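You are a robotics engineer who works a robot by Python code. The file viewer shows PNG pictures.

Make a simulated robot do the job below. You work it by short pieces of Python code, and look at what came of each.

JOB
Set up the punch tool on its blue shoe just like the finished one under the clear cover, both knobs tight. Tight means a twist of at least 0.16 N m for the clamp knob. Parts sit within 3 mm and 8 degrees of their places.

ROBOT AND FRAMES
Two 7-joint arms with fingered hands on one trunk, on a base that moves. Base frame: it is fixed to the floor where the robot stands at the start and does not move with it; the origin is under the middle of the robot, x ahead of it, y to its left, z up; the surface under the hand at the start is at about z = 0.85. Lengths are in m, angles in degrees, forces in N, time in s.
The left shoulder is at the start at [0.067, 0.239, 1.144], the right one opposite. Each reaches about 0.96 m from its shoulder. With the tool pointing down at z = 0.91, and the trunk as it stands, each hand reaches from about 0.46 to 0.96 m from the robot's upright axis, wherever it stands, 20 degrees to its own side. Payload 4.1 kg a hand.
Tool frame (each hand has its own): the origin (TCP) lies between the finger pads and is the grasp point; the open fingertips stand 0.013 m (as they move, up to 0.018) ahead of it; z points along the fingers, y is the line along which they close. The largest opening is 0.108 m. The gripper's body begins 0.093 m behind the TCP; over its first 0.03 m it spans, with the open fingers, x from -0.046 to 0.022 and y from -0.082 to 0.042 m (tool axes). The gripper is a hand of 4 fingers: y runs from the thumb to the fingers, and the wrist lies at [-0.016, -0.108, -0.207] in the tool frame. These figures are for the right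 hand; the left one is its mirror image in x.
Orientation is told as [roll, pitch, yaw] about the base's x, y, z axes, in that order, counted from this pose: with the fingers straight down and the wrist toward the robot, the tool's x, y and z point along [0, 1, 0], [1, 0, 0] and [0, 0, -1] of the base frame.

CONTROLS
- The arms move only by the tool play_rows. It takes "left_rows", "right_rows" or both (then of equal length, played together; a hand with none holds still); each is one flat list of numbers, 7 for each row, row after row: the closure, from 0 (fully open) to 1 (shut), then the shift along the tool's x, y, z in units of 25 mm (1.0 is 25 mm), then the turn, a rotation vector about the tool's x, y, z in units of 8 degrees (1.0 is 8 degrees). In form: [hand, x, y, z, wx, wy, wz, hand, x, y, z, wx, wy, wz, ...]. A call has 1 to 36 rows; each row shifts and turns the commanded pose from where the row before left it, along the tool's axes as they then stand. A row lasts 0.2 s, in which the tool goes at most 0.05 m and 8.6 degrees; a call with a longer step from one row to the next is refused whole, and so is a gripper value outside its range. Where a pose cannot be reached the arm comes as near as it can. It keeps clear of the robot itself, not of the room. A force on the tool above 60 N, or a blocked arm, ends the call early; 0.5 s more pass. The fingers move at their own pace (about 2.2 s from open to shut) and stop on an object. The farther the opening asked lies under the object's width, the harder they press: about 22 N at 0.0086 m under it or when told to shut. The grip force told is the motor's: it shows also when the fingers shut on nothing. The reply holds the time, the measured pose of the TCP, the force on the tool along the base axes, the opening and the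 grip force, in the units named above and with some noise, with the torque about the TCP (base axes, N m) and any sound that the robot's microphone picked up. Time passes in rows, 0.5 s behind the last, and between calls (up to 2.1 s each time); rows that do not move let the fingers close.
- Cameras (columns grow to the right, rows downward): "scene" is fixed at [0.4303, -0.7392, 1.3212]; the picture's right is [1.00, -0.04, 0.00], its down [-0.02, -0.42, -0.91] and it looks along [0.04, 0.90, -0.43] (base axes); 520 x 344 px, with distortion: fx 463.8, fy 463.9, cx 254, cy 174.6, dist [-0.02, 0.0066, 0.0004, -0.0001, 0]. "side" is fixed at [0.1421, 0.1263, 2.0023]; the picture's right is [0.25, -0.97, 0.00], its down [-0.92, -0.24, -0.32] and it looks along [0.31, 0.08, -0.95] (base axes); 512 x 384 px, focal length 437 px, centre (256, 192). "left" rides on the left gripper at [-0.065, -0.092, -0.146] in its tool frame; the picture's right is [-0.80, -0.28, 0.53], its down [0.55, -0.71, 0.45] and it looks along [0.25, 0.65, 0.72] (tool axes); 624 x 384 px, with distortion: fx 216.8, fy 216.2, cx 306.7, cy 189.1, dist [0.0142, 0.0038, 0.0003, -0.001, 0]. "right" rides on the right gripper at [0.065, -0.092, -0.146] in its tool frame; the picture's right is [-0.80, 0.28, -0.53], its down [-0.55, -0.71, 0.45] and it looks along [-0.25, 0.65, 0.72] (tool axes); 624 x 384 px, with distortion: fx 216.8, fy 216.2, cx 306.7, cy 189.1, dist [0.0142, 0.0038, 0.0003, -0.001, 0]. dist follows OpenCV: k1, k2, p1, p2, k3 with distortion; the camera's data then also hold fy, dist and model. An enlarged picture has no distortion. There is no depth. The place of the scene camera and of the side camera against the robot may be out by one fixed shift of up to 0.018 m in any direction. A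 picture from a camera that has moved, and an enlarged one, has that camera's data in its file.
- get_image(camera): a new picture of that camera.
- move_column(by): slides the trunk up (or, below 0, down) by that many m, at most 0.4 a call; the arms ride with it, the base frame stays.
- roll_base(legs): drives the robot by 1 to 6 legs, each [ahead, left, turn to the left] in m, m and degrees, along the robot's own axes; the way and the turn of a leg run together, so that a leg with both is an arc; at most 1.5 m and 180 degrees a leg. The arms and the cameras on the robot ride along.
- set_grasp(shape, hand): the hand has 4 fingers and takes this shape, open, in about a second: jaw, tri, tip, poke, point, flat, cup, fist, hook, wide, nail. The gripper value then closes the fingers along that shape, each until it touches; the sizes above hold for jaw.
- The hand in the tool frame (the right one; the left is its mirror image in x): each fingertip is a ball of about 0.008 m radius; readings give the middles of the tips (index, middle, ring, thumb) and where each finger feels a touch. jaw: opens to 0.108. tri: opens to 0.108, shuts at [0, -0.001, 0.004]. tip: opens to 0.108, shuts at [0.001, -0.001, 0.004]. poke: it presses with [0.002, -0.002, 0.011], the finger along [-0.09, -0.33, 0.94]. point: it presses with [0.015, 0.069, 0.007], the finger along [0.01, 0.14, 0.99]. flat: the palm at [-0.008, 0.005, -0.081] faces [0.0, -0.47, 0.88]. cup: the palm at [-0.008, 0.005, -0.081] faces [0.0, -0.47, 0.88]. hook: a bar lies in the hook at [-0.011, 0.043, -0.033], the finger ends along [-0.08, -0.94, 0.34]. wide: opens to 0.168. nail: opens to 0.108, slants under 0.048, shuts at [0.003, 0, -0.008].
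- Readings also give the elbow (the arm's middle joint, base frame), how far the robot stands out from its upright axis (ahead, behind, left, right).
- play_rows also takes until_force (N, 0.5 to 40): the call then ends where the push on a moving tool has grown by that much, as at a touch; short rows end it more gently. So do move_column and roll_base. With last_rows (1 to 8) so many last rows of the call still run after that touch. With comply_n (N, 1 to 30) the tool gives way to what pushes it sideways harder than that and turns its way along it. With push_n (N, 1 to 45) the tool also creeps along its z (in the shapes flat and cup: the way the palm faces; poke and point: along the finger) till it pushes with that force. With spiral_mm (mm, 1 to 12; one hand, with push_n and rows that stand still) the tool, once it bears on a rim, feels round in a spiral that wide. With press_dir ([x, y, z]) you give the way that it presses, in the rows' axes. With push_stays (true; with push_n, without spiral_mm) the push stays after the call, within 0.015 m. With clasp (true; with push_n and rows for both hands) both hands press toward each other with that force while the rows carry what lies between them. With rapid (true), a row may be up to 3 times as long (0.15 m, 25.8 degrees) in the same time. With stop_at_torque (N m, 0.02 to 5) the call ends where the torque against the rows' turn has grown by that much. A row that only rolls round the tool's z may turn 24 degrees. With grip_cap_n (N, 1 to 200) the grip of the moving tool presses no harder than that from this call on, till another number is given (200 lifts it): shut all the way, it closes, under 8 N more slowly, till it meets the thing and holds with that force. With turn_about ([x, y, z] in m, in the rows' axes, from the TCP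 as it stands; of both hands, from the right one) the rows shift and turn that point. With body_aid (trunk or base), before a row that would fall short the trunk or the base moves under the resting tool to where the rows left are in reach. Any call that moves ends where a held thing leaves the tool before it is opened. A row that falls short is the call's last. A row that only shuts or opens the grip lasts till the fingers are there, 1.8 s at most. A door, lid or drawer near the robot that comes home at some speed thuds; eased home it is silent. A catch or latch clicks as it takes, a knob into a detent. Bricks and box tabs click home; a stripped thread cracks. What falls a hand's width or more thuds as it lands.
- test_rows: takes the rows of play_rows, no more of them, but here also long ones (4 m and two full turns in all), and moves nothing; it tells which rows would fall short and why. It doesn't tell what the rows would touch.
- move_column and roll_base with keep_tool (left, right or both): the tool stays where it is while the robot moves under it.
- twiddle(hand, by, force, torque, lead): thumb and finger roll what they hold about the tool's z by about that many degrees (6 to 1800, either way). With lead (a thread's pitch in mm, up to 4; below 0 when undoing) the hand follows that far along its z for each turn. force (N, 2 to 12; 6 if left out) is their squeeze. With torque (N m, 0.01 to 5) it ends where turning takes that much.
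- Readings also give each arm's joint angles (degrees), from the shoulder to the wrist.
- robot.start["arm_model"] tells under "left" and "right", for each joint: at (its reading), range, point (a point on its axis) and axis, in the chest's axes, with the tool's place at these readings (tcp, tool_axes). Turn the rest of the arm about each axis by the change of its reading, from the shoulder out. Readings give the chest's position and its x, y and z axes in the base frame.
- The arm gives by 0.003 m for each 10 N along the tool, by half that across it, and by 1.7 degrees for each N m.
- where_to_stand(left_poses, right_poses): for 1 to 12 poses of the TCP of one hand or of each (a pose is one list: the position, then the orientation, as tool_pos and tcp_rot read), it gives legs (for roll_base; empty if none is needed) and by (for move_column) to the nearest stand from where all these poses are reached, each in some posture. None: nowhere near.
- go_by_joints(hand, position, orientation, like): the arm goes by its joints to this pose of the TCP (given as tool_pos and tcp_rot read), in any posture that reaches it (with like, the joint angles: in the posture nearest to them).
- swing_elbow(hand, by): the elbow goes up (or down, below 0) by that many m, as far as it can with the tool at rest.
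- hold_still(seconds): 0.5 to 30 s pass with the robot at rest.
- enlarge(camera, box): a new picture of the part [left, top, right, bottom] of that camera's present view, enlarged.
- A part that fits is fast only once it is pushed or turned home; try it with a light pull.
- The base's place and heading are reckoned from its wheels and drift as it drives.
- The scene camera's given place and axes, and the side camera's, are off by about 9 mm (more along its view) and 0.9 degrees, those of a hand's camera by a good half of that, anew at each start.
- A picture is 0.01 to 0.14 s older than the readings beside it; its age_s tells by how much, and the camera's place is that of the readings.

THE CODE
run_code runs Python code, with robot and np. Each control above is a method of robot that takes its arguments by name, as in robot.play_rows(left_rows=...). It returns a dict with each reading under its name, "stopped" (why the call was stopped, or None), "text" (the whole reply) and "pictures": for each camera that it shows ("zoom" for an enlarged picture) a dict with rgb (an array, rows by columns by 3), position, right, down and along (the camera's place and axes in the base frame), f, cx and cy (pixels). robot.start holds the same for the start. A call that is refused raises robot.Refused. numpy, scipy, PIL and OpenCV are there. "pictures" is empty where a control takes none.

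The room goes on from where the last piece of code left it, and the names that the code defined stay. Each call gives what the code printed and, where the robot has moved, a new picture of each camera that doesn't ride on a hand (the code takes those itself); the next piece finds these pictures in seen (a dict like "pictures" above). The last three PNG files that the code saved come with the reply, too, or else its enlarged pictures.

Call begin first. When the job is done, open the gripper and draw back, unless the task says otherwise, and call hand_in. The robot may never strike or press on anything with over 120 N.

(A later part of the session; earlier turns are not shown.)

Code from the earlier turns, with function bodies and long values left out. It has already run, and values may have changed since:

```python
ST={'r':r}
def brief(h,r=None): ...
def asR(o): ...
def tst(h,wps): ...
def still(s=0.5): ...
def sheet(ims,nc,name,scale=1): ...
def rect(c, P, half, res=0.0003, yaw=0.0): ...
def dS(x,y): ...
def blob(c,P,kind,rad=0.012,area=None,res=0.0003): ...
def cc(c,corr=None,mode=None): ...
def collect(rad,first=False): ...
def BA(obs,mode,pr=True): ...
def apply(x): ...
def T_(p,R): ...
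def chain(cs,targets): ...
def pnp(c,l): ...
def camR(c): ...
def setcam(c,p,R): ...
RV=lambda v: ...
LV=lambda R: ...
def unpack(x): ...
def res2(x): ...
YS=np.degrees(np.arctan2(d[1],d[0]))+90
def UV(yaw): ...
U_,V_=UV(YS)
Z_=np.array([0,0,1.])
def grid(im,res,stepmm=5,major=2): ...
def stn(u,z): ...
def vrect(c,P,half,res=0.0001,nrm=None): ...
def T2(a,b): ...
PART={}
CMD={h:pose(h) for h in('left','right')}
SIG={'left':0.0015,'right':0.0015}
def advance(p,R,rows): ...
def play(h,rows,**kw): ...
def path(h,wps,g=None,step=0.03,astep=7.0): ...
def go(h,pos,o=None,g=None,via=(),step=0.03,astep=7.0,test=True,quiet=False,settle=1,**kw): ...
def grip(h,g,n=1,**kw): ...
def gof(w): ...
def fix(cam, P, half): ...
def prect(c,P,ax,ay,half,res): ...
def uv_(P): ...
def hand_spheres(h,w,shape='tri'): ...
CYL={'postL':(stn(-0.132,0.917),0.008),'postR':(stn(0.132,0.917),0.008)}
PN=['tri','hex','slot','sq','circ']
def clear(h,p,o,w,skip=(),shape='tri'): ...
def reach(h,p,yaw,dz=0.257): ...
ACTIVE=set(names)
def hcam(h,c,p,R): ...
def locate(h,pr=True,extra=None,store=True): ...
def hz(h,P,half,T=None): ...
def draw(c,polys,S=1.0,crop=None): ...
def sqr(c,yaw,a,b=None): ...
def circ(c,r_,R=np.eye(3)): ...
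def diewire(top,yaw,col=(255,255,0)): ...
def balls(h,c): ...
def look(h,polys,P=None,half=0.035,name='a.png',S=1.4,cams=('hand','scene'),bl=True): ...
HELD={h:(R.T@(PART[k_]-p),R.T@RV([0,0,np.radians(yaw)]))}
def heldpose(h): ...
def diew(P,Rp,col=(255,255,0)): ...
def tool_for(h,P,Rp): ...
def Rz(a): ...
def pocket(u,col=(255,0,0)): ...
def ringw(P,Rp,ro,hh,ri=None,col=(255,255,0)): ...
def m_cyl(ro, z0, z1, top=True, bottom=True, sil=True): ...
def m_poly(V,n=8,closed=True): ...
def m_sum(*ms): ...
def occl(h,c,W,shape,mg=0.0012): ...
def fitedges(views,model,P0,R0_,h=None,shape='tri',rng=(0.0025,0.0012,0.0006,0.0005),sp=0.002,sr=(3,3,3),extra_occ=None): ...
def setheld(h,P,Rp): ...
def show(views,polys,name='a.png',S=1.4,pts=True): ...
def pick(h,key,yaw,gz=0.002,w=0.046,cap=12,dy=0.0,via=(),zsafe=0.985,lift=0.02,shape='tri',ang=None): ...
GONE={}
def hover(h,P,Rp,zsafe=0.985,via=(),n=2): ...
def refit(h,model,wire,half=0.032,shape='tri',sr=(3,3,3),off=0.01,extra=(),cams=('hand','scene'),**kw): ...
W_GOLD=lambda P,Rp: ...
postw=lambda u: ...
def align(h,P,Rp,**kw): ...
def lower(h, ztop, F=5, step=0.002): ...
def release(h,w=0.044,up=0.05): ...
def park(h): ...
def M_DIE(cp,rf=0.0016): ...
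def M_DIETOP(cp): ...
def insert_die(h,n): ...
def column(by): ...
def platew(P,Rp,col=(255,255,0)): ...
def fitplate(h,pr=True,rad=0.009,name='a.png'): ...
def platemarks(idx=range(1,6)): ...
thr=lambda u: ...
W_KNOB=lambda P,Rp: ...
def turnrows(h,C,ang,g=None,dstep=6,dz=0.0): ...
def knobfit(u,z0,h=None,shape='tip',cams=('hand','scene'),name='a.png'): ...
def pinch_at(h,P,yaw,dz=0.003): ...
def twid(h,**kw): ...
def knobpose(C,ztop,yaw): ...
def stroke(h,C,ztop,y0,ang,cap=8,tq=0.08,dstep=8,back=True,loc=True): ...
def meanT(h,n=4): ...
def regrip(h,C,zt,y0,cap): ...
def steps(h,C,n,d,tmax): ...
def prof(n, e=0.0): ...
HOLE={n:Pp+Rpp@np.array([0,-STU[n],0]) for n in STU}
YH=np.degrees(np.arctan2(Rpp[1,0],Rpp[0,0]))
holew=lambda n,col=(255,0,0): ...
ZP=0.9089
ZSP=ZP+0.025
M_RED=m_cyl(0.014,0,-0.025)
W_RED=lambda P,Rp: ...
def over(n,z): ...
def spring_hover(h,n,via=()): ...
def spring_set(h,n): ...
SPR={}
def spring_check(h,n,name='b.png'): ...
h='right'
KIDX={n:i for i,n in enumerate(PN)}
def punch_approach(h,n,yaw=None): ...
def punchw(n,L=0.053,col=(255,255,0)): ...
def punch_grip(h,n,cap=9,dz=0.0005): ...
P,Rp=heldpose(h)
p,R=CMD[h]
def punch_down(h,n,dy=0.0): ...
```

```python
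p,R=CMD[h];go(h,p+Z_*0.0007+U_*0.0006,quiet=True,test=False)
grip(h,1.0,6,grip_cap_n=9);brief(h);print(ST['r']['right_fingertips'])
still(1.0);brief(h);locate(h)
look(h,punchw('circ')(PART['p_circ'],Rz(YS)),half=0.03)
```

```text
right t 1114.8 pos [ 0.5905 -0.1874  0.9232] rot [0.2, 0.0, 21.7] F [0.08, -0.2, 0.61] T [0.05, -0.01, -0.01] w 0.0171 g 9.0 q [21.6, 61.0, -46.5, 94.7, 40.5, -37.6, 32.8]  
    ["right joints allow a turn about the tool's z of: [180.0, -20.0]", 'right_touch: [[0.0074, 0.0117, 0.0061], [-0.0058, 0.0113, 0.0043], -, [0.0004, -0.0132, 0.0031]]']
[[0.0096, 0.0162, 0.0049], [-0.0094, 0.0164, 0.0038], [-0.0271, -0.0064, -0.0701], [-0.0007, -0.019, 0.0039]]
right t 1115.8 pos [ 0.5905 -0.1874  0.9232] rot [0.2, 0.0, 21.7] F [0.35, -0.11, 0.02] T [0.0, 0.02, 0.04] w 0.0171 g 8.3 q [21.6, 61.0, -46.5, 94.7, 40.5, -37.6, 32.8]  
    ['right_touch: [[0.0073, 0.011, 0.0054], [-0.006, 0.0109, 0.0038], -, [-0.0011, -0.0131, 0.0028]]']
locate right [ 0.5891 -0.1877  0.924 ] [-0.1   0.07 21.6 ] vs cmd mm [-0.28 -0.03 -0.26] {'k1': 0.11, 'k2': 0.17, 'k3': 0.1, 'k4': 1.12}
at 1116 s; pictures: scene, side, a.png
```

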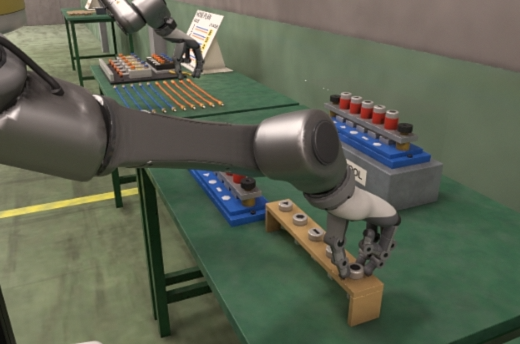

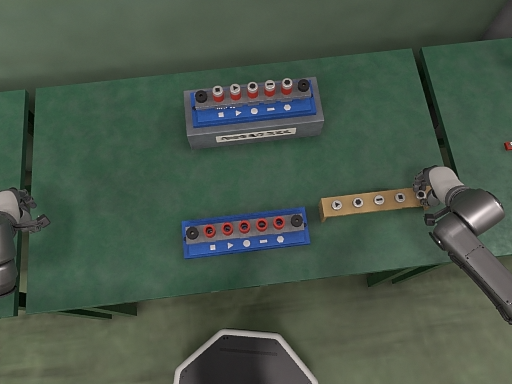

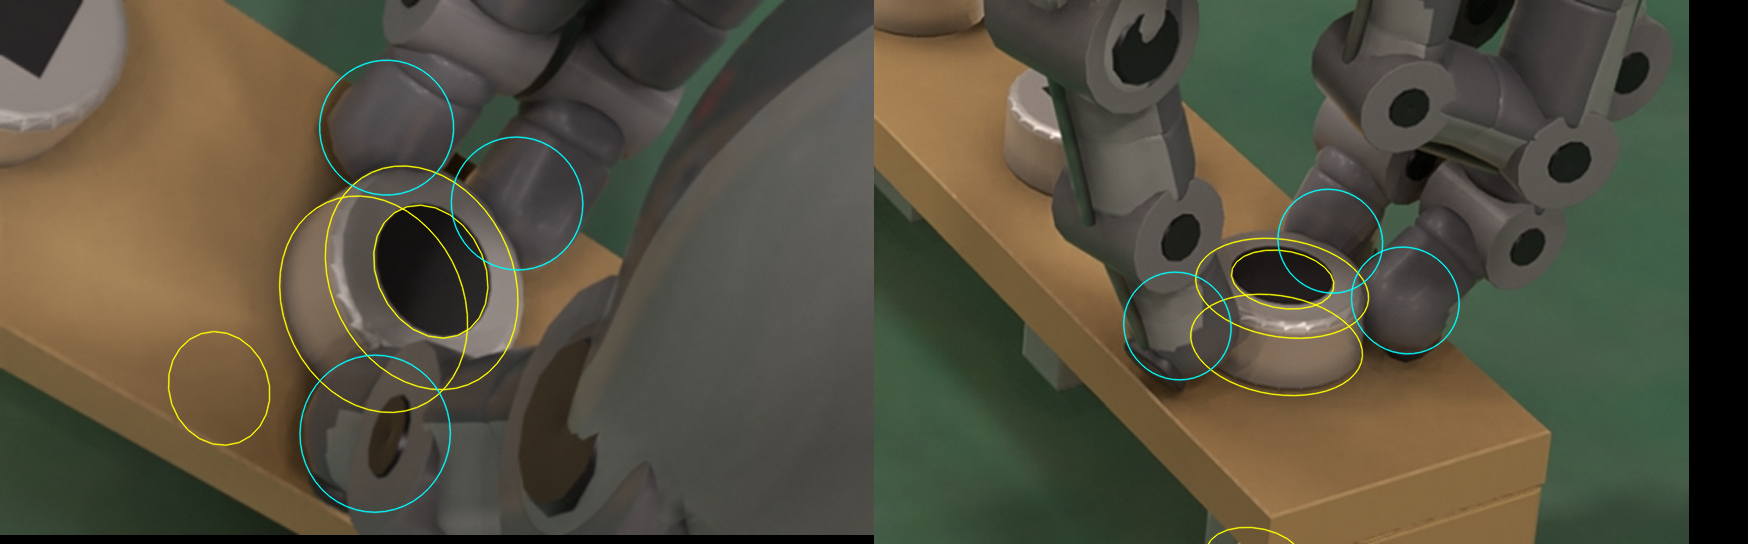

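```python
def punch_lift(h,n):
    ACTIVE.discard('k%d'%KIDX[n]);setheld(h,PART['p_'+n],Rz(YS))
    for dz,stp in((0.003,0.001),(0.008,0.002),(0.014,0.002),(0.03,0.003)):
        p,R=CMD[h];r=go(h,p+Z_*dz,step=stp,test=False,until_force=4,quiet=True,settle=2)
        F=np.array(r.get(h+'_mean force',r[h+'_contact_force']));print('lift',dz,F,r[h+'_gripper_width'],r.get(h+'_touch'))
        if r['stopped']: return False
        if np.linalg.norm(F[:2])>1.0:
            p,R=CMD[h];go(h,p+np.r_[F[:2],0]*0.0003,test=False,quiet=True)
    GONE['p_'+n]=PART.pop('p_'+n);return True
ok=punch_lift(h,'circ');locate(h);brief(h)
P,Rp=heldpose(h);look(h,punchw('circ')(P,Rp),P=P-Z_*0.025,half=0.04,bl=False)
```

```text
lift 0.003 [-0.07  0.04 -1.15] 0.017 [[0.0068, 0.0109, 0.0044], [-0.0063, 0.0113, 0.0043], None, [-0.0004, -0.0114, 0.0032]]
lift 0.008 [-0.73  0.04 -1.22] 0.017 [[0.0065, 0.0107, 0.0046], [-0.0058, 0.011, 0.0043], None, [0.0002, -0.012, 0.0021]]
lift 0.014 [ 0.02  0.29 -1.11] 0.017 [[0.0067, 0.011, 0.0044], [-0.0065, 0.0117, 0.0047], None, [0.0003, -0.0123, 0.0031]]
lift 0.03 [ 0.22 -0.01 -0.87] 0.017 [[0.0069, 0.0128, 0.0053], [-0.006, 0.012, 0.005], None, [0.0002, -0.0126, 0.003]]
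locate right [ 0.5896 -0.1873  0.9785] [ 0.05  0.06 21.73] vs cmd mm [ 0.52  0.32 -0.48] {'k0': 0.06, 'k1': 0.08, 'k2': 0.01, 'k3': 0.07}
right t 1125.4 pos [ 0.5897 -0.1874  0.9783] rot [0.2, 0.1, 21.7] F [-0.2, -0.07, -1.0] T [0.0, 0.0, 0.0] w 0.017 g 8.5 q [23.0, 66.0, -44.7, 101.5, 44.0, -42.0, 34.3]  
    ['right_touch: [[0.0069, 0.0122, 0.0056], [-0.0066, 0.0122, 0.0049], -, [-0.0005, -0.0118, 0.0027]]']
at 1125 s; pictures: scene, side, a.png
```

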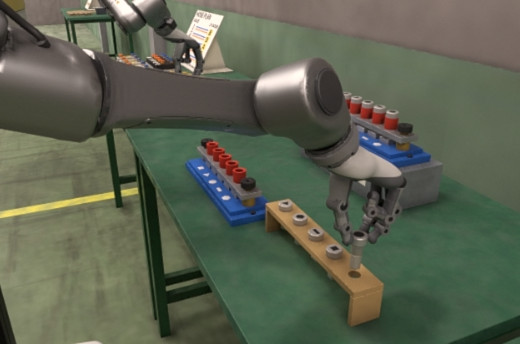

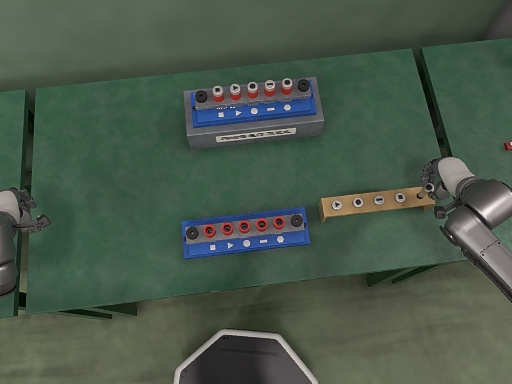

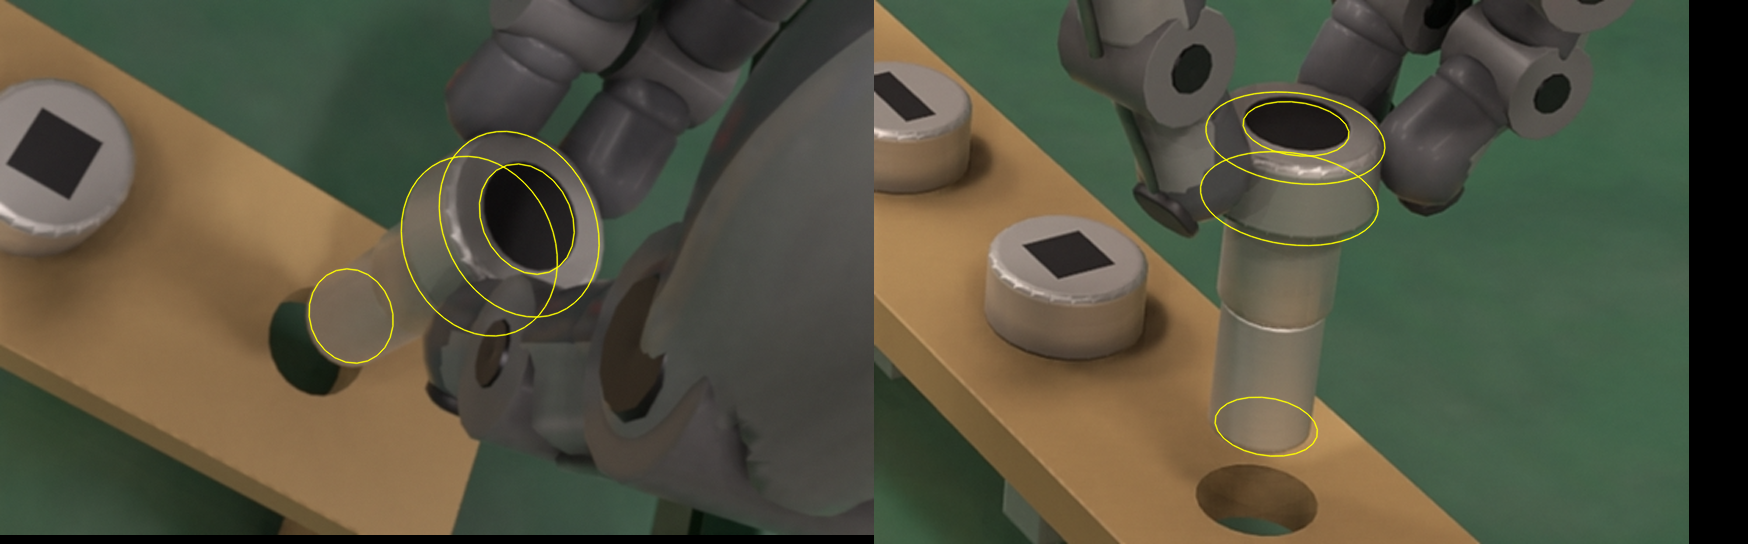

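```python
c=ST['views']['scene']
a=grid(vrect(c,P-Z_*0.025,(0.025,0.04),0.0001),0.0001)
hover(h,np.r_[SPR['circ'][:2],ZSP+0.054+0.004],Rz(YS),zsafe=1.012)
P,Rp=heldpose(h);c=fix('scene',P-Z_*0.03,0.04)
sheet([a,grid(vrect(c,P-Z_*0.025,(0.025,0.04),0.0001),0.0001)],2,'b.png');brief(h)
look(h,punchw('circ')(P,Rp),P=P-Z_*0.03,half=0.04,bl=False)
```

```text
locate right [0.3937 0.2314 0.9937] [ 0.07  0.05 21.69] vs cmd mm [1.54 1.52 0.51] {'f0': 0.03, 'f1': 0.09, 's0': 0.13, 's1': 0.12, 's2': 0.17, 's3': 0.26, 's4': 0.19}
right t 1131.8 pos [0.3924 0.2323 0.9933] rot [0.2, 0.1, 21.7] F [0.13, 0.09, -1.14] T [-0.02, -0.02, -0.04] w 0.0169 g 9.3 q [32.7, 20.6, -67.2, 116.6, 3.6, -91.8, 68.5]  
    ['right_touch: [[0.0066, 0.0106, 0.0044], [-0.0064, 0.0112, 0.0039], -, [0.0001, -0.012, 0.0033]]']
at 1132 s; pictures: scene, side, b.png, a.png
```

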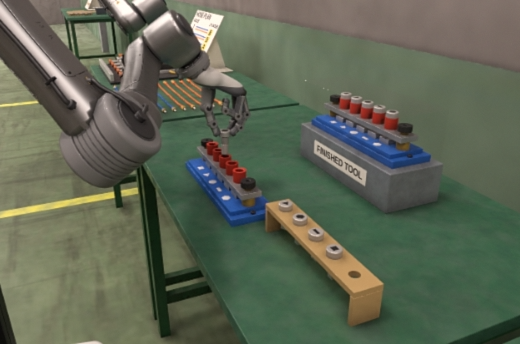

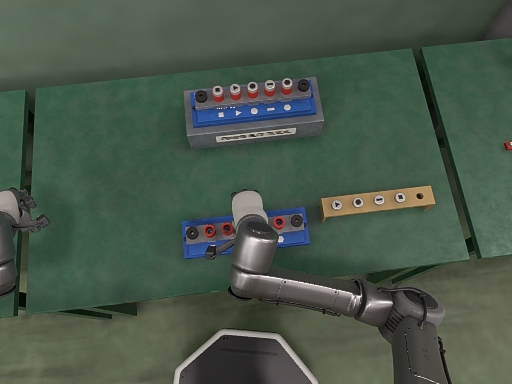

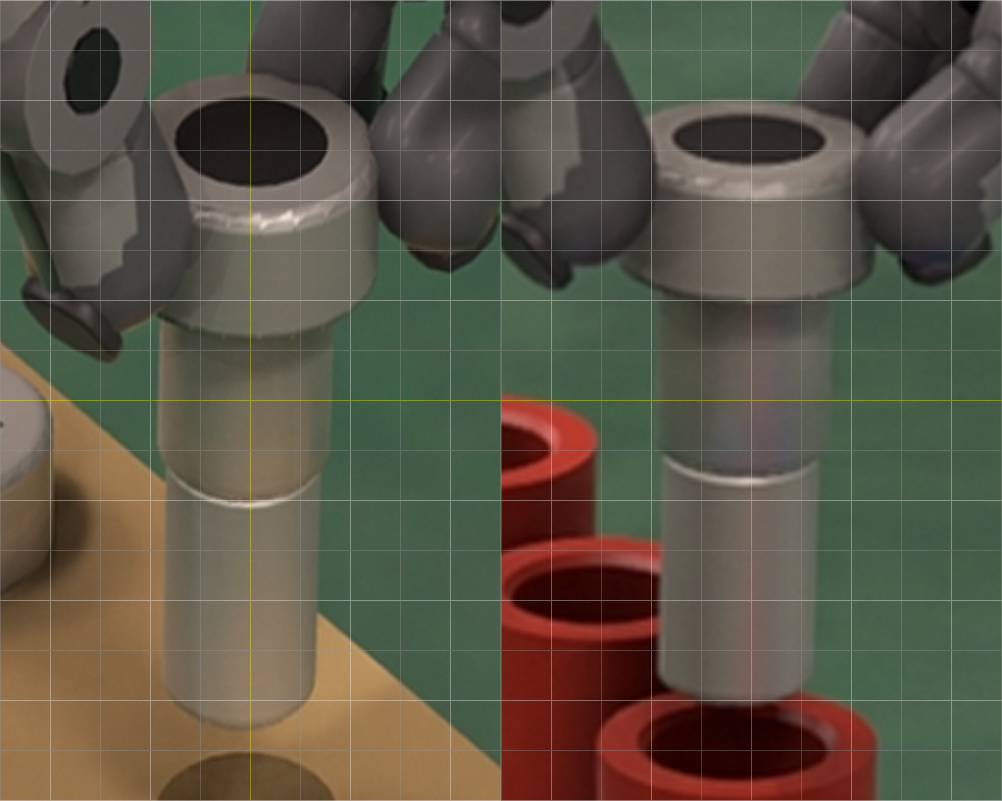

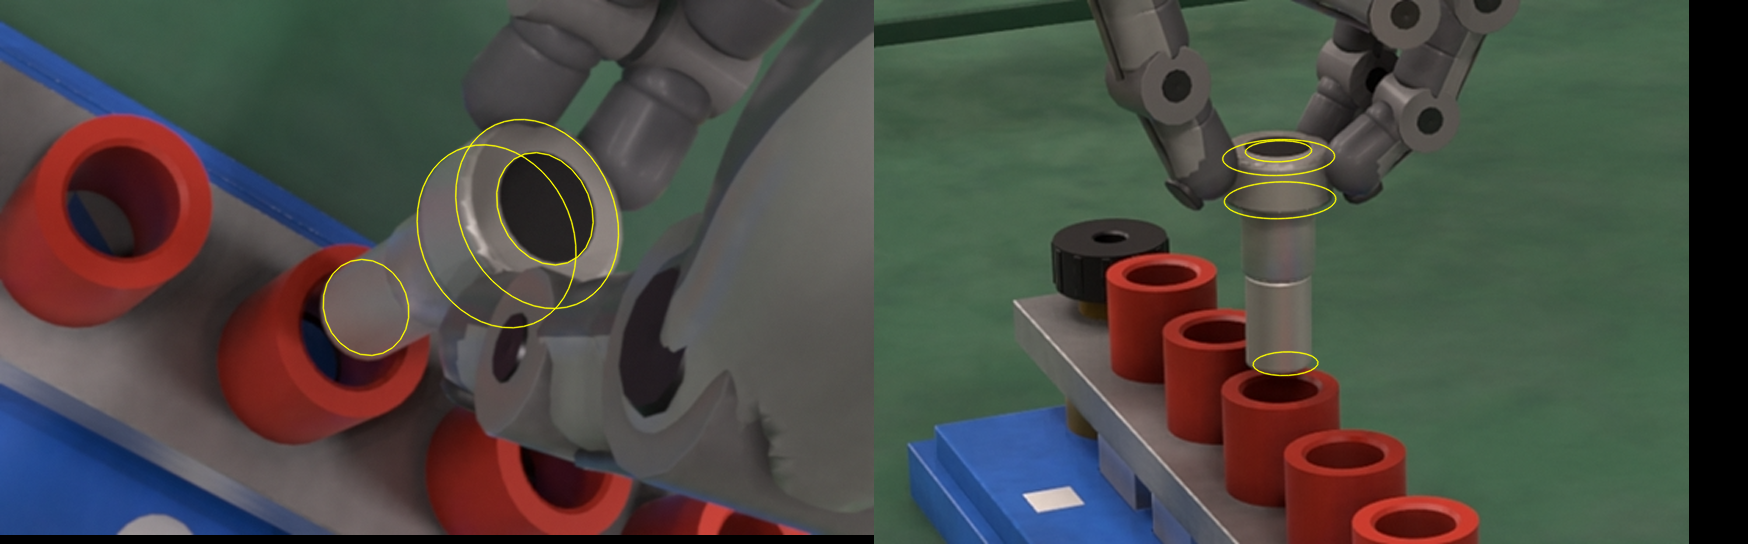

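```python
PL_=0.054
def M_PUNCH(n):
    mk=m_poly(prof(n)+Z_*0.0002,{'sq':8,'slot':8,'tri':10,'hex':5,'circ':1}[n])
    hd=m_cyl(0.013,-0.002,-0.012,top=False);sh=m_cyl(0.0086,-0.012,-0.031,top=False,bottom=False)
    def f(cp):
        p1,t1=mk(cp);p2,t2=hd(cp);p3,t3=sh(cp);pts=[];tan=[]
        el=np.degrees(np.arctan2(cp[2]+PL_,np.hypot(cp[0],cp[1])))
        V=prof(n);Vb,zb=(prof(n,-0.001),-PL_) if el<45 else (V,-PL_+0.001)
        if n=='circ':
            a,b=m_cyl(0.0077,-0.032,-0.053,top=False,bottom=False)(cp);pts+=list(a);tan+=list(b)
            a,b=m_cyl(np.linalg.norm(Vb[0]),-0.032,zb,top=False,sil=False)(cp);pts+=list(a[3:-3]);tan+=list(b[3:-3])
        else:
            m=len(V);face=[]
            for i in range(m):
                a,b=V[i],V[(i+1)%m];t=(b-a)/np.linalg.norm(b-a);nn=np.array([t[1],-t[0],0]);nn*=np.sign(nn@a);face.append((cp-a)@nn>0)
                if face[-1]:
                    for s in np.linspace(0.15,0.85,6): pts.append(Vb[i]+(Vb[(i+1)%m]-Vb[i])*s+Z_*zb);tan.append(t)
            for i in range(m):
                if face[i] or face[i-1]:
                    for z in np.linspace(-0.034,-0.052,10): pts.append(V[i]+Z_*z);tan.append(Z_)
        pts=np.vstack([p3,pts]);tan=np.vstack([t3,tan]);keep=np.ones(len(pts),bool)
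        for z,r_ in((0,0.0132),(-0.006,0.0134),(-0.012,0.0134),(-0.031,0.0089)):
            s=(z-pts[:,2])/(cp[2]-pts[:,2]);q=pts+(cp-pts)*s[:,None];keep&=~((s>0)&(np.hypot(q[:,0],q[:,1])<r_))
        return np.vstack([p1,p2,pts[keep]]),np.vstack([t1,t2,tan[keep]])
    return f
def spring_occ(c,W):
    o=np.zeros(len(W),bool)
    for k,(P,r_) in CYL.items():
        if k[:2] not in('S_','K_','P_'): continue
        for z in np.arange(P[2],ZP,-0.003):
            s=(z-W[:,2])/(c['position'][2]-W[:,2]);q=W+(c['position']-W)*s[:,None];o|=(s>0)&(np.linalg.norm(q[:,:2]-P[:2],axis=1)<r_+0.0005)
    return o
def pfit(h,n,sr=(2,2,2),sp=0.002,**kw):
    P,Rp=refit(h,M_PUNCH(n),punchw(n,PL_),half=0.036,off=0.027,sr=sr if n!='circ' else (sr[0],sr[1],0.01),sp=sp,extra=holew(n),extra_occ=spring_occ,**kw)
    t=P-Rp[:,2]*PL_;d=t-HOLE[n];print('   tip vs hole (u,v,z) mm',np.round(np.array([d@U_,d@V_,d[2]])*1000,2),'in hand',np.round(HELD[h][0]*1000,2));return P,Rp
n='circ'
pfit(h,n)
align(h,np.r_[SPR[n][:2],ZSP+PL_+0.003],Rz(YH));locate(h);P,Rp=pfit(h,n)
```

```text
fit: shift mm [-0.18 -0.31  1.13] rot(u,v,z) [-1.17  0.36 -0.  ] n [83, 97] inl 150 med 0.1
part at [-0.0018  0.0016  0.9935] tilt(u,v) [0.53 1.15] yaw-YS 0.09
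   tip vs hole (u,v,z) mm [-1.92  0.44 30.62] in hand [ 0.11 -0.06  0.18]
locate right [0.3933 0.2286 0.9907] [-0.53 -1.   21.37] vs cmd mm [ 0.74 -1.23 -0.36] {'f0': 0.03, 'f1': 0.17, 'k2': 0.0, 's0': 0.09, 's1': 0.12, 's2': 0.14, 's3': 0.26, 's4': 0.22}
fit: shift mm [ 0.07  0.08 -0.19] rot(u,v,z) [-0.2   0.01 -0.  ] n [83, 98] inl 154 med 0.08
part at [0.0007 0.0002 0.9904] tilt(u,v) [-0.05  0.29] yaw-YS -0.24
   tip vs hole (u,v,z) mm [ 1.15 -0.1  27.42] in hand [0.04 0.01 0.37]
at 1134 s; pictures: scene, side, a.png
```

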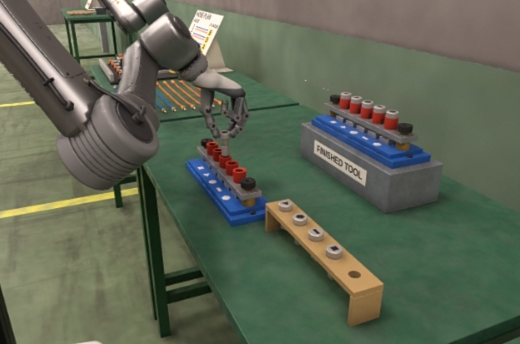

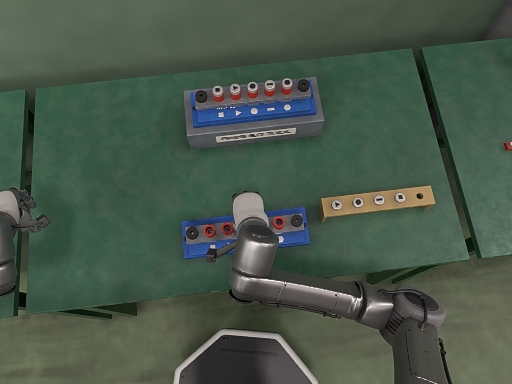

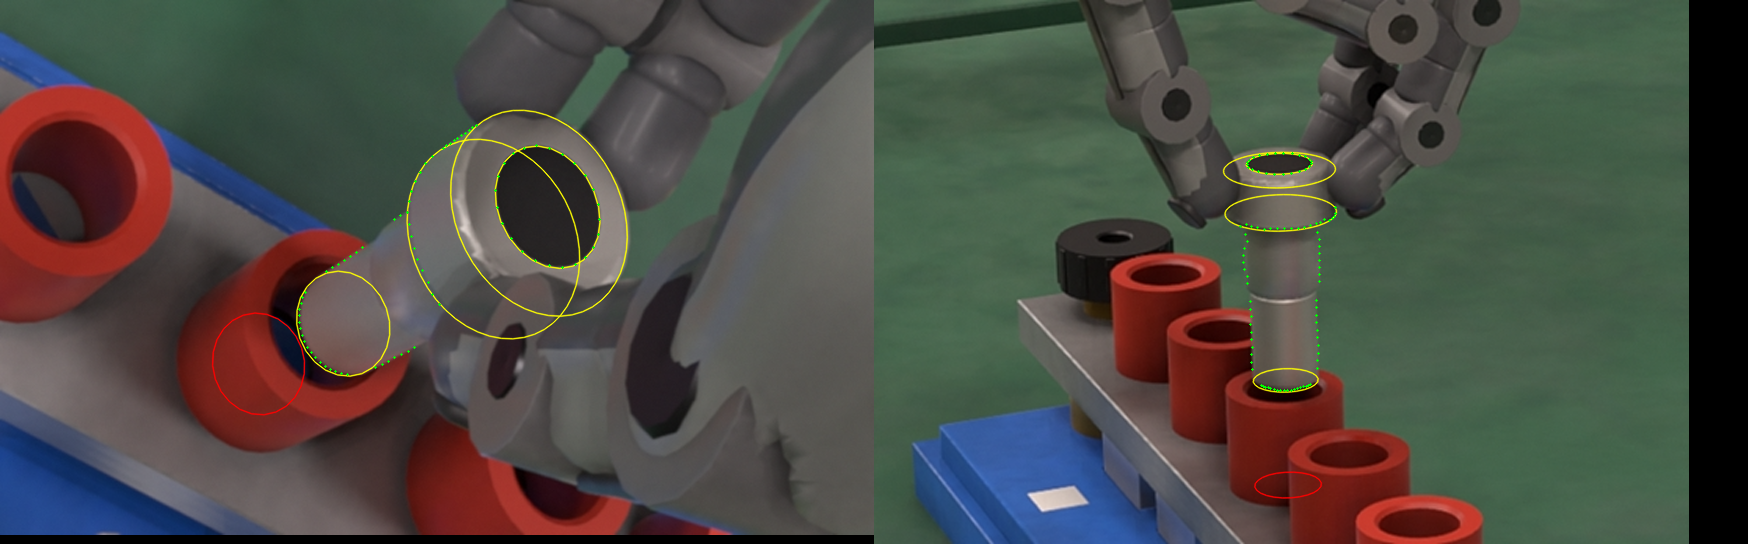

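```python
def servo(h,P,Rp,L=PL_,tol=0.00025,n=4):
    for i in range(n+1):
        Pc,Rc=heldpose(h);e=(P-Rp[:,2]*L)-(Pc-Rc[:,2]*L);a=np.degrees(LV(Rp@Rc.T))
        if (np.linalg.norm(e[:2])<tol and abs(e[2])<0.001 and np.linalg.norm(a)<0.5) or i==n: break
        g=1.0 if np.linalg.norm(e)>0.002 else 0.75
        if np.linalg.norm(a)<0.35: Rn=Rc
        else: Rn=Rp
        tip=(Pc-Rc[:,2]*L)+e*g
        r=align(h,tip+Rn[:,2]*L,Rn,until_force=3)
        if r['stopped']: SIG[h]=0.002
        locate(h,pr=False)
    print('servo: left (u,v,z) mm',np.round(np.array([e@U_,e@V_,e[2]])*1000,2),'deg',np.round(a,2),'after',i)
def punch_enter(h,n):
    servo(h,np.r_[(SPR[n][:2]+HOLE[n][:2])/2,ZSP+PL_+0.002],Rz(YH))
    P,Rp=pfit(h,n,sr=(1,1,1),sp=0.001)
    servo(h,np.r_[(SPR[n][:2]+HOLE[n][:2])/2,ZSP+PL_+0.002],Rz(YH),tol=0.0003)
    r=lower(h,ZSP+PL_-0.012,F=2.5,step=0.0015);locate(h,pr=False)
    if r['stopped']: pfit(h,n);return False
    servo(h,over(n,ZSP+PL_-0.014),Rz(YH),tol=0.0003)
    r=lower(h,ZP+PL_+0.002,F=2.5,step=0.0012);locate(h,pr=False)
    P,Rp=pfit(h,n,sr=(0.7,0.7,1),sp=0.001)
    return not r['stopped']
print(punch_enter(h,n))
```

```text
servo: left (u,v,z) mm [ 0.44 -0.32 -0.56] deg [-0.1   0.1  -0.21] after 4
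fit: shift mm [-0.04 -0.26  0.16] rot(u,v,z) [ 0.25  0.05 -0.  ] n [83, 98] inl 141 med 0.09
part at [-0.001  -0.0001  0.9906] tilt(u,v) [ 0.11 -0.38] yaw-YS 0.26
   tip vs hole (u,v,z) mm [-0.73  0.22 27.69] in hand [ 0.08 -0.24  0.2 ]
servo: left (u,v,z) mm [0.75 0.51 0.09] deg [-0.11  0.21 -0.2 ] after 4
right t 1147.9 pos [0.3924 0.2292 0.9751] rot [-0.5, -1.4, 22.0] F [-0.5, 0.9, -2.1] T [-0.01, -0.01, -0.02] w 0.0168 g 8.7 q [31.1, 20.9, -68.8, 114.9, 0.3, -89.0, 68.9]  
    ["right joints allow a turn about the tool's z of: [50.0, -270.0]", 'right_touch: [[0.0065, 0.0114, 0.0035], [-0.0053, 0.0112, 0.004], -, [-0.0002, -0.0129, 0.003]]']
part top z 0.9759 asked 0.9759000000000001
servo: left (u,v,z) mm [-0.06  0.64  0.27] deg [-0.08  0.21 -0.2 ] after 4
right t 1156.4 pos [0.3916 0.2281 0.9651] rot [-0.5, -1.3, 21.9] F [0.5, -0.2, -1.0] T [0.01, 0.01, -0.01] w 0.0183 g 8.9 q [30.8, 21.3, -69.7, 113.6, -0.3, -87.2, 69.7]  
    ["right joints allow a turn about the tool's z of: [50.0, -270.0]", 'right_touch: [[0.0065, 0.0129, 0.0055], [-0.0058, 0.0114, 0.0039], -, [0.0001, -0.0111, 0.0026]]']
part top z 0.9649 asked 0.9649000000000001
fit: shift mm [-0.13  0.17 -0.1 ] rot(u,v,z) [-1.38 -2.82 -0.  ] n [50, 65] inl 86 med 0.09
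part at [ 0.0001 -0.0006  0.9648] tilt(u,v) [-2.84  1.13] yaw-YS 0.23
   tip vs hole (u,v,z) mm [ 3.17 -1.7   1.94] in hand [ 0.21 -0.07  0.3 ]
True
at 1157 s; pictures: scene, side, a.png
```

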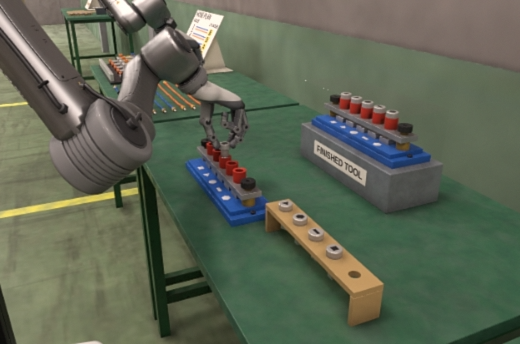

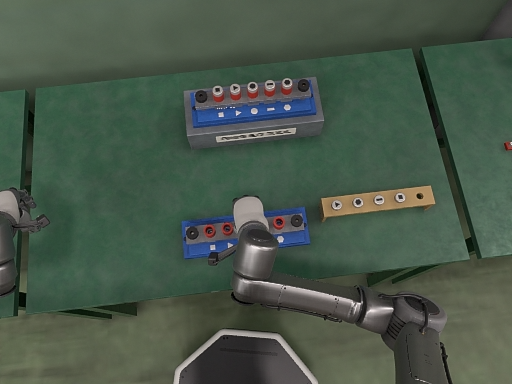

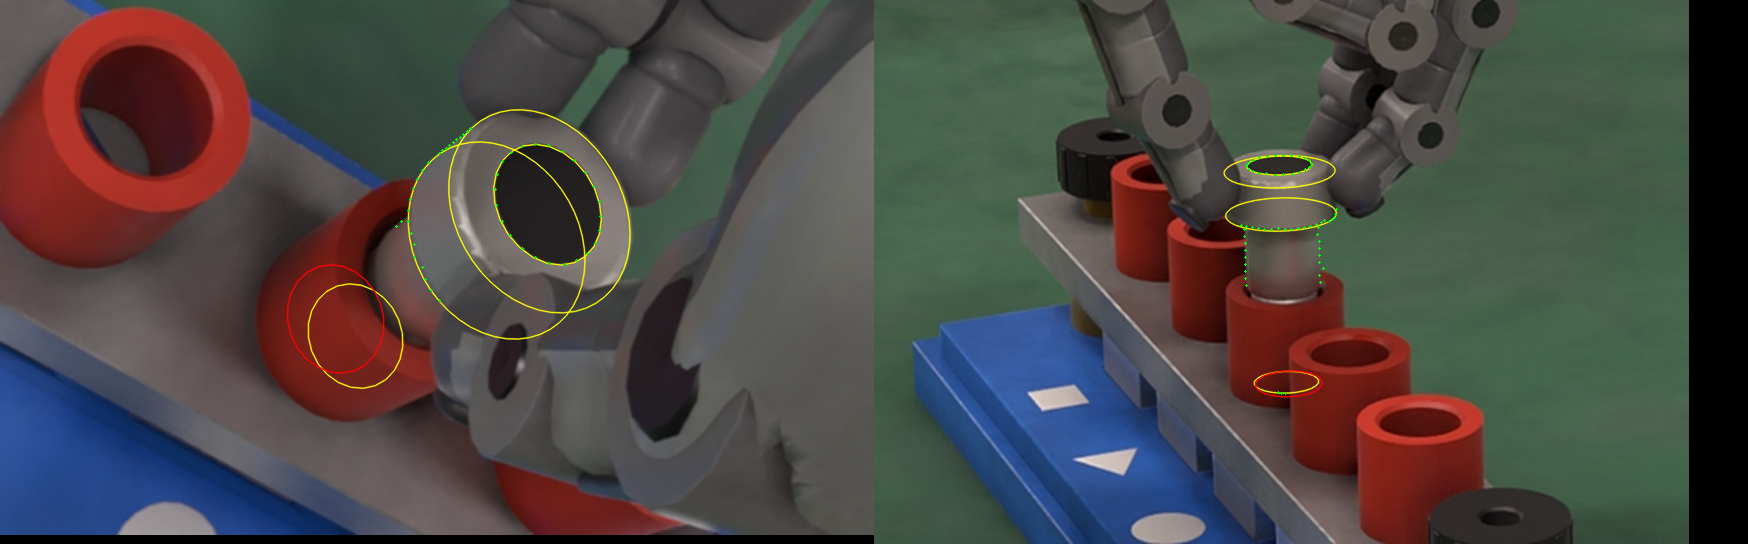

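```python
P,Rp=heldpose(h);Rp=RV(-np.radians(-1.38*U_-2.82*V_))@Rp;setheld(h,P,Rp)
def springfit(h,n,name='b.png'):
    Ph,Rh_=heldpose(h)
    def oc(c,W):
        o=np.zeros(len(W),bool)
        for z in np.arange(0,0.054,0.002):
            q0=Ph-Rh_[:,2]*z;s=(q0[2]-W[:,2])/(c['position'][2]-W[:,2]);q=W+(c['position']-W)*s[:,None]
            o|=(s>0)&(np.linalg.norm(q[:,:2]-q0[:2],axis=1)<(0.014 if z<0.013 else 0.0095))
        sv_=CYL.pop('S_'+n);o|=spring_occ(c,W);CYL['S_'+n]=sv_;return o
    P0=over(n,ZSP+0.0002);vs=[hz(h,P0-Z_*0.008,0.03),fix('scene',P0-Z_*0.008,0.03)]
    Ps,Rs=fitedges(vs,M_RED,P0,Rz(YS),h,sr=(0.5,0.5,0.01),extra_occ=oc);show(vs,W_RED(Ps,Rs)+holew(n),name)
    d=Ps-P0;d0=SPR[n]-P0;print('spring now off',np.round(np.array([d@U_,d@V_,d[2]])*1000,2),'before',np.round(np.array([d0@U_,d0@V_])*1000,2));return Ps
springfit(h,n);P,Rp=heldpose(h);d=P-Rp[:,2]*PL_-HOLE[n];print(d@U_,d@V_,d[2])
```

```text
fit: shift mm [ 1.3 -0.6  0.1] rot(u,v,z) [ 0.22 -0.03 -0.  ] n [63, 52] inl 109 med 0.01
spring now off [ 1.3 -0.6  0.1] before [-0.39 -0.15]
0.0005138004205825042 -0.000401092646116989 0.0018631519163173627
at 1157 s; pictures: b.png
```

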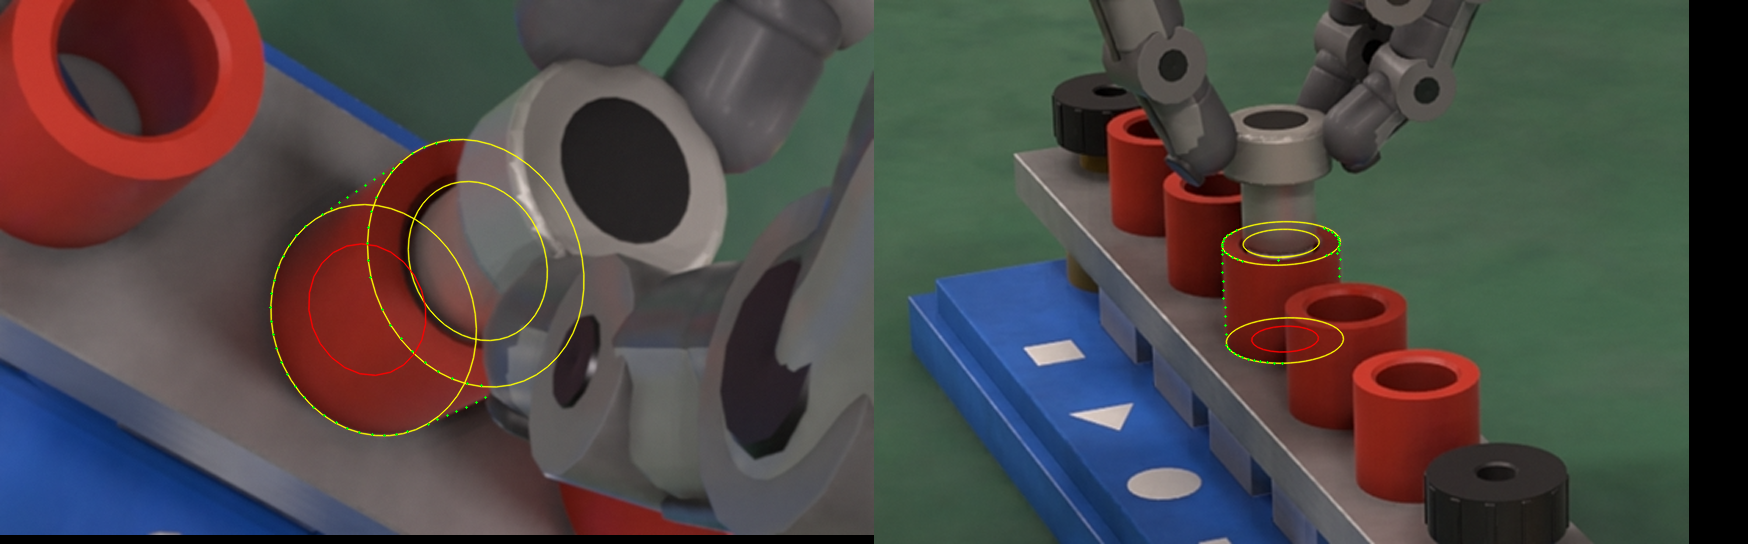

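```python
def tipoff(h,n):
    P,Rp=heldpose(h);d=P-Rp[:,2]*PL_-HOLE[n];return np.array([d@U_,d@V_,d[2]])
P,Rp=pfit(h,n,sr=(2,2,1),sp=0.001)
align(h,over(n,ZP+PL_+0.0015),Rz(YH),until_force=3);locate(h,pr=False)
P,Rp=pfit(h,n,sr=(2,2,1),sp=0.001)
t=tipoff(h,n);p,R=CMD[h]
if np.linalg.norm(t[:2])>0.0005: go(h,p-(t[0]*U_+t[1]*V_)*0.7,quiet=True,test=False)
r=lower(h,ZP+PL_-0.008,F=3,step=0.0008);locate(h,pr=False)
P,Rp=pfit(h,n,sr=(2,2,1),sp=0.001);springfit(h,n);brief(h)
```

```text
fit: shift mm [0.03 0.01 0.02] rot(u,v,z) [-1.18 -2.54 -0.  ] n [50, 65] inl 90 med 0.09
part at [ 0.0001 -0.0006  0.9648] tilt(u,v) [-2.56  0.93] yaw-YS 0.23
   tip vs hole (u,v,z) mm [ 2.94 -1.51  1.94] in hand [ 0.19 -0.06  0.28]
fit: shift mm [-0.07 -0.16 -0.02] rot(u,v,z) [-0.27  1.39 -0.  ] n [51, 60] inl 82 med 0.08
part at [-0.0009  0.0002  0.9653] tilt(u,v) [1.46 0.31] yaw-YS -0.1
   tip vs hole (u,v,z) mm [-1.89 -0.11  2.41] in hand [ 0.26 -0.22  0.29]
right t 1161.4 pos [0.3933 0.2286 0.9628] rot [2.1, -2.3, 21.4] F [0.4, 0.3, 0.8] T [0.05, 0.01, 0.02] w 0.0183 g 9.3 q [29.4, 22.0, -68.9, 113.7, -1.2, -84.2, 70.5] STOP: stopped in row 7 (right hand): the force on the tool changed by as much as was asked; the commanded pose now lies on the row's line, as far along as the tool got
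    ["right joints allow a turn about the tool's z of: [60.0, -90.0]", "stopped in row 7 (right hand): the force on the tool changed by as much as was asked; the commanded pose now lies on the row's line, as far along as the tool got", 'right_touch: [[0.0065, 0.0109, 0.0039], [-0.0059, 0.0113, 0.0037], -, [-0.0004, -0.0127, 0.0027]]']
part top z 0.9625 asked 0.9549000000000001
fit: shift mm [ 0.08 -0.18  0.14] rot(u,v,z) [ 0.19 -0.16 -0.  ] n [50, 58] inl 83 med 0.09
part at [ 0.0001 -0.0002  0.9628] tilt(u,v) [1.31 0.17] yaw-YS -0.1
   tip vs hole (u,v,z) mm [-0.78 -0.41 -0.1 ] in hand [ 0.18 -0.39  0.15]
fit: shift mm [-0.46  0.07  0.13] rot(u,v,z) [ 0.21  0.12 -0.  ] n [57, 57] inl 90 med 0.04
spring now off [-0.46  0.07  0.13] before [-0.39 -0.15]
right t 1161.9 pos [0.3934 0.2286 0.9628] rot [2.1, -2.3, 21.4] F [-0.2, -0.27, 0.59] T [-0.01, 0.03, 0.0] w 0.0184 g 9.1 q [29.4, 22.0, -68.9, 113.7, -1.2, -84.2, 70.5]  
    ['right_touch: [[0.0068, 0.0107, 0.0035], [-0.0057, 0.0113, 0.0041], -, [-0.0002, -0.0135, 0.003]]']
at 1162 s; pictures: scene, side, a.png, b.png
```

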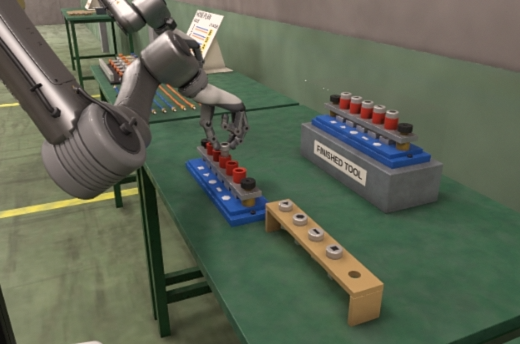

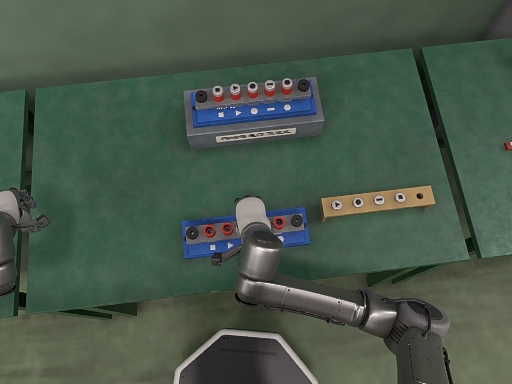

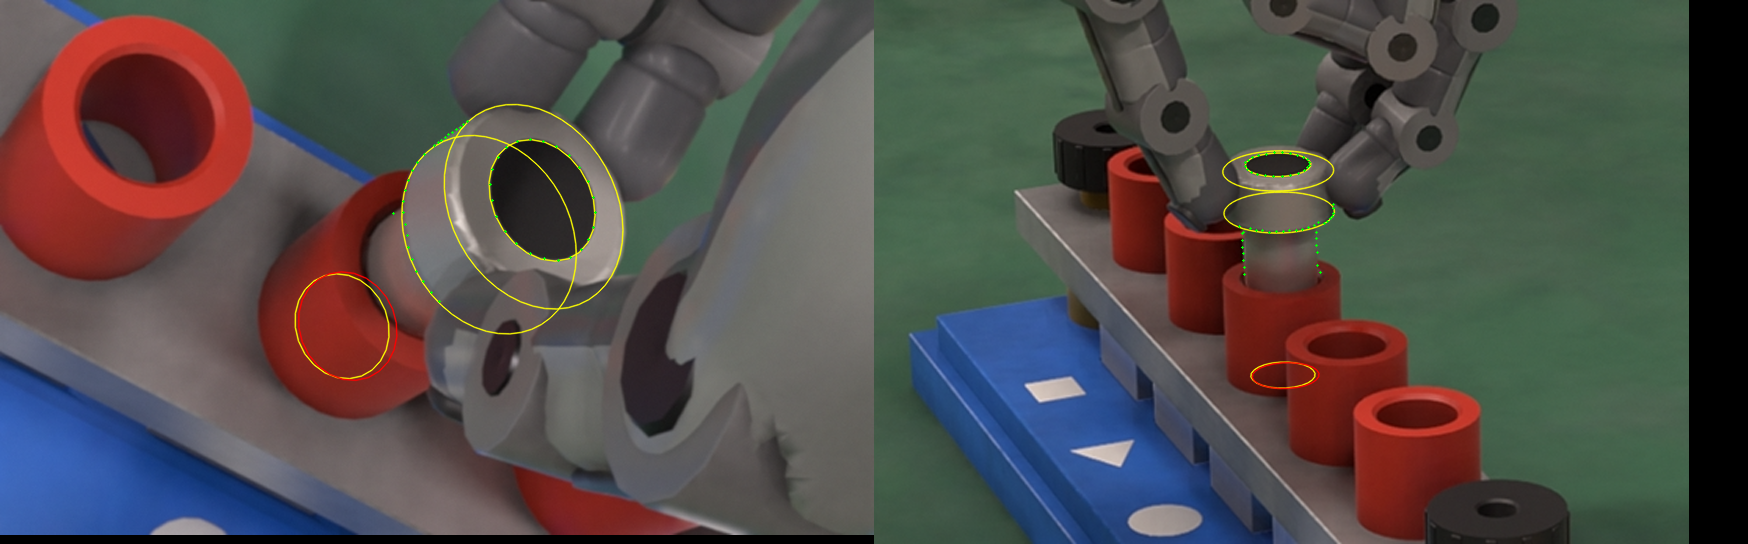

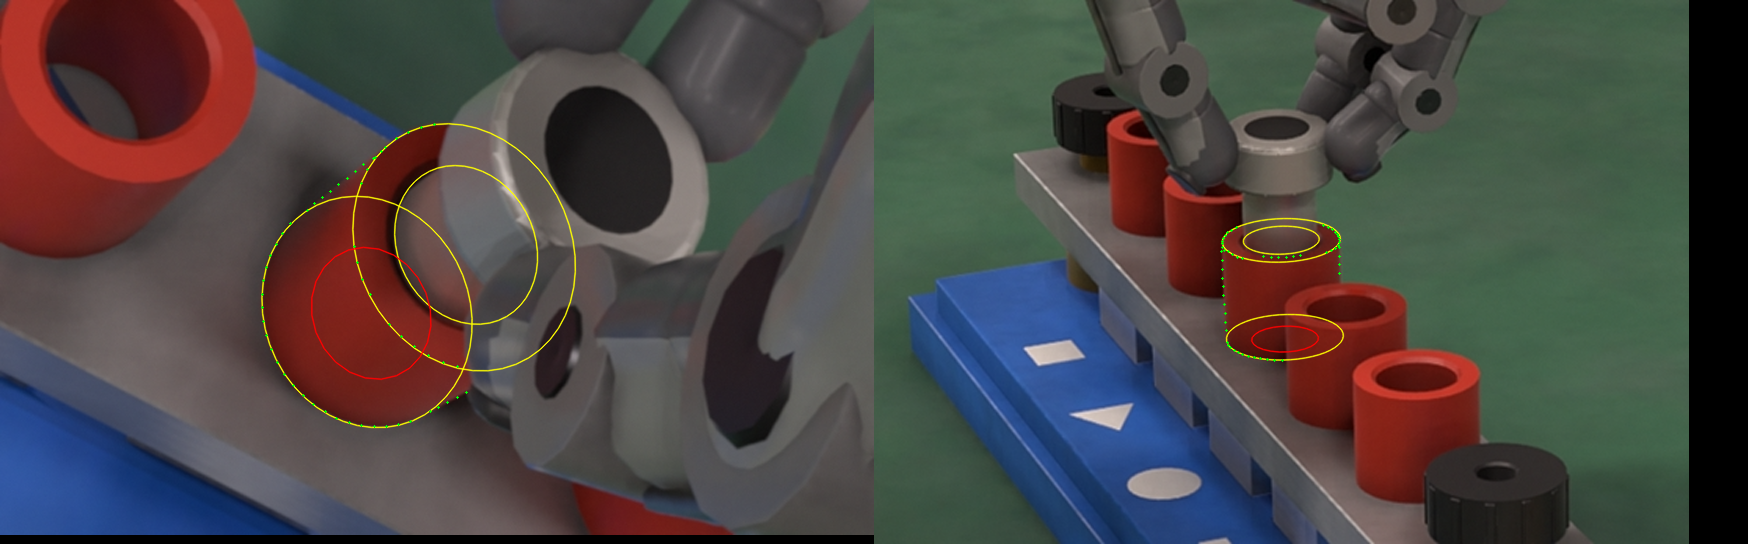

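```python
def observer(u,v=-0.10,du=-0.22,z=0.915,yaw=-20):
    P=stn(u+du,z)+V_*v;p0=CMD['left'][0]
    print('clear',clear('left',P,YS+yaw,0.02))
    go('left',P,YS+yaw,g=gof(0.02),via=[] if np.linalg.norm(p0-P)<0.15 else [([0.25,0.55,0.97],15)],quiet=True);locate('left')
observer(0.0,du=-0.23)
P,Rp=heldpose(h);c=hz('left',P-Z_*0.027,0.036)
sheet([ST['img']['rgb'],draw(c,punchw(n,PL_)(P,Rp))],2,'a.png');brief('right')
```

```text
clear [('table', 52.1), ('shoe', 63.4), ('plate', 65.7)]
locate left [0.2162 0.4059 0.9151] [-0.52  0.5   1.59] vs cmd mm [ 0.77 -0.68  0.09] {'f0': 0.06, 's0': 0.09, 's1': 0.05, 's2': 0.22, 's3': 0.1}
right t 1165.7 pos [0.3938 0.2281 0.9624] rot [2.1, -2.3, 21.4] F [0.01, -0.12, -0.66] T [-0.02, -0.01, 0.04] w 0.0182 g 9.5 q [29.3, 22.0, -69.0, 113.4, -1.3, -83.9, 70.6]  
    ['right_touch: [[0.0067, 0.0111, 0.0044], [-0.0059, 0.0107, 0.0037], -, [-0.0004, -0.0126, 0.0031]]']
at 1166 s; pictures: scene, side, a.png
```

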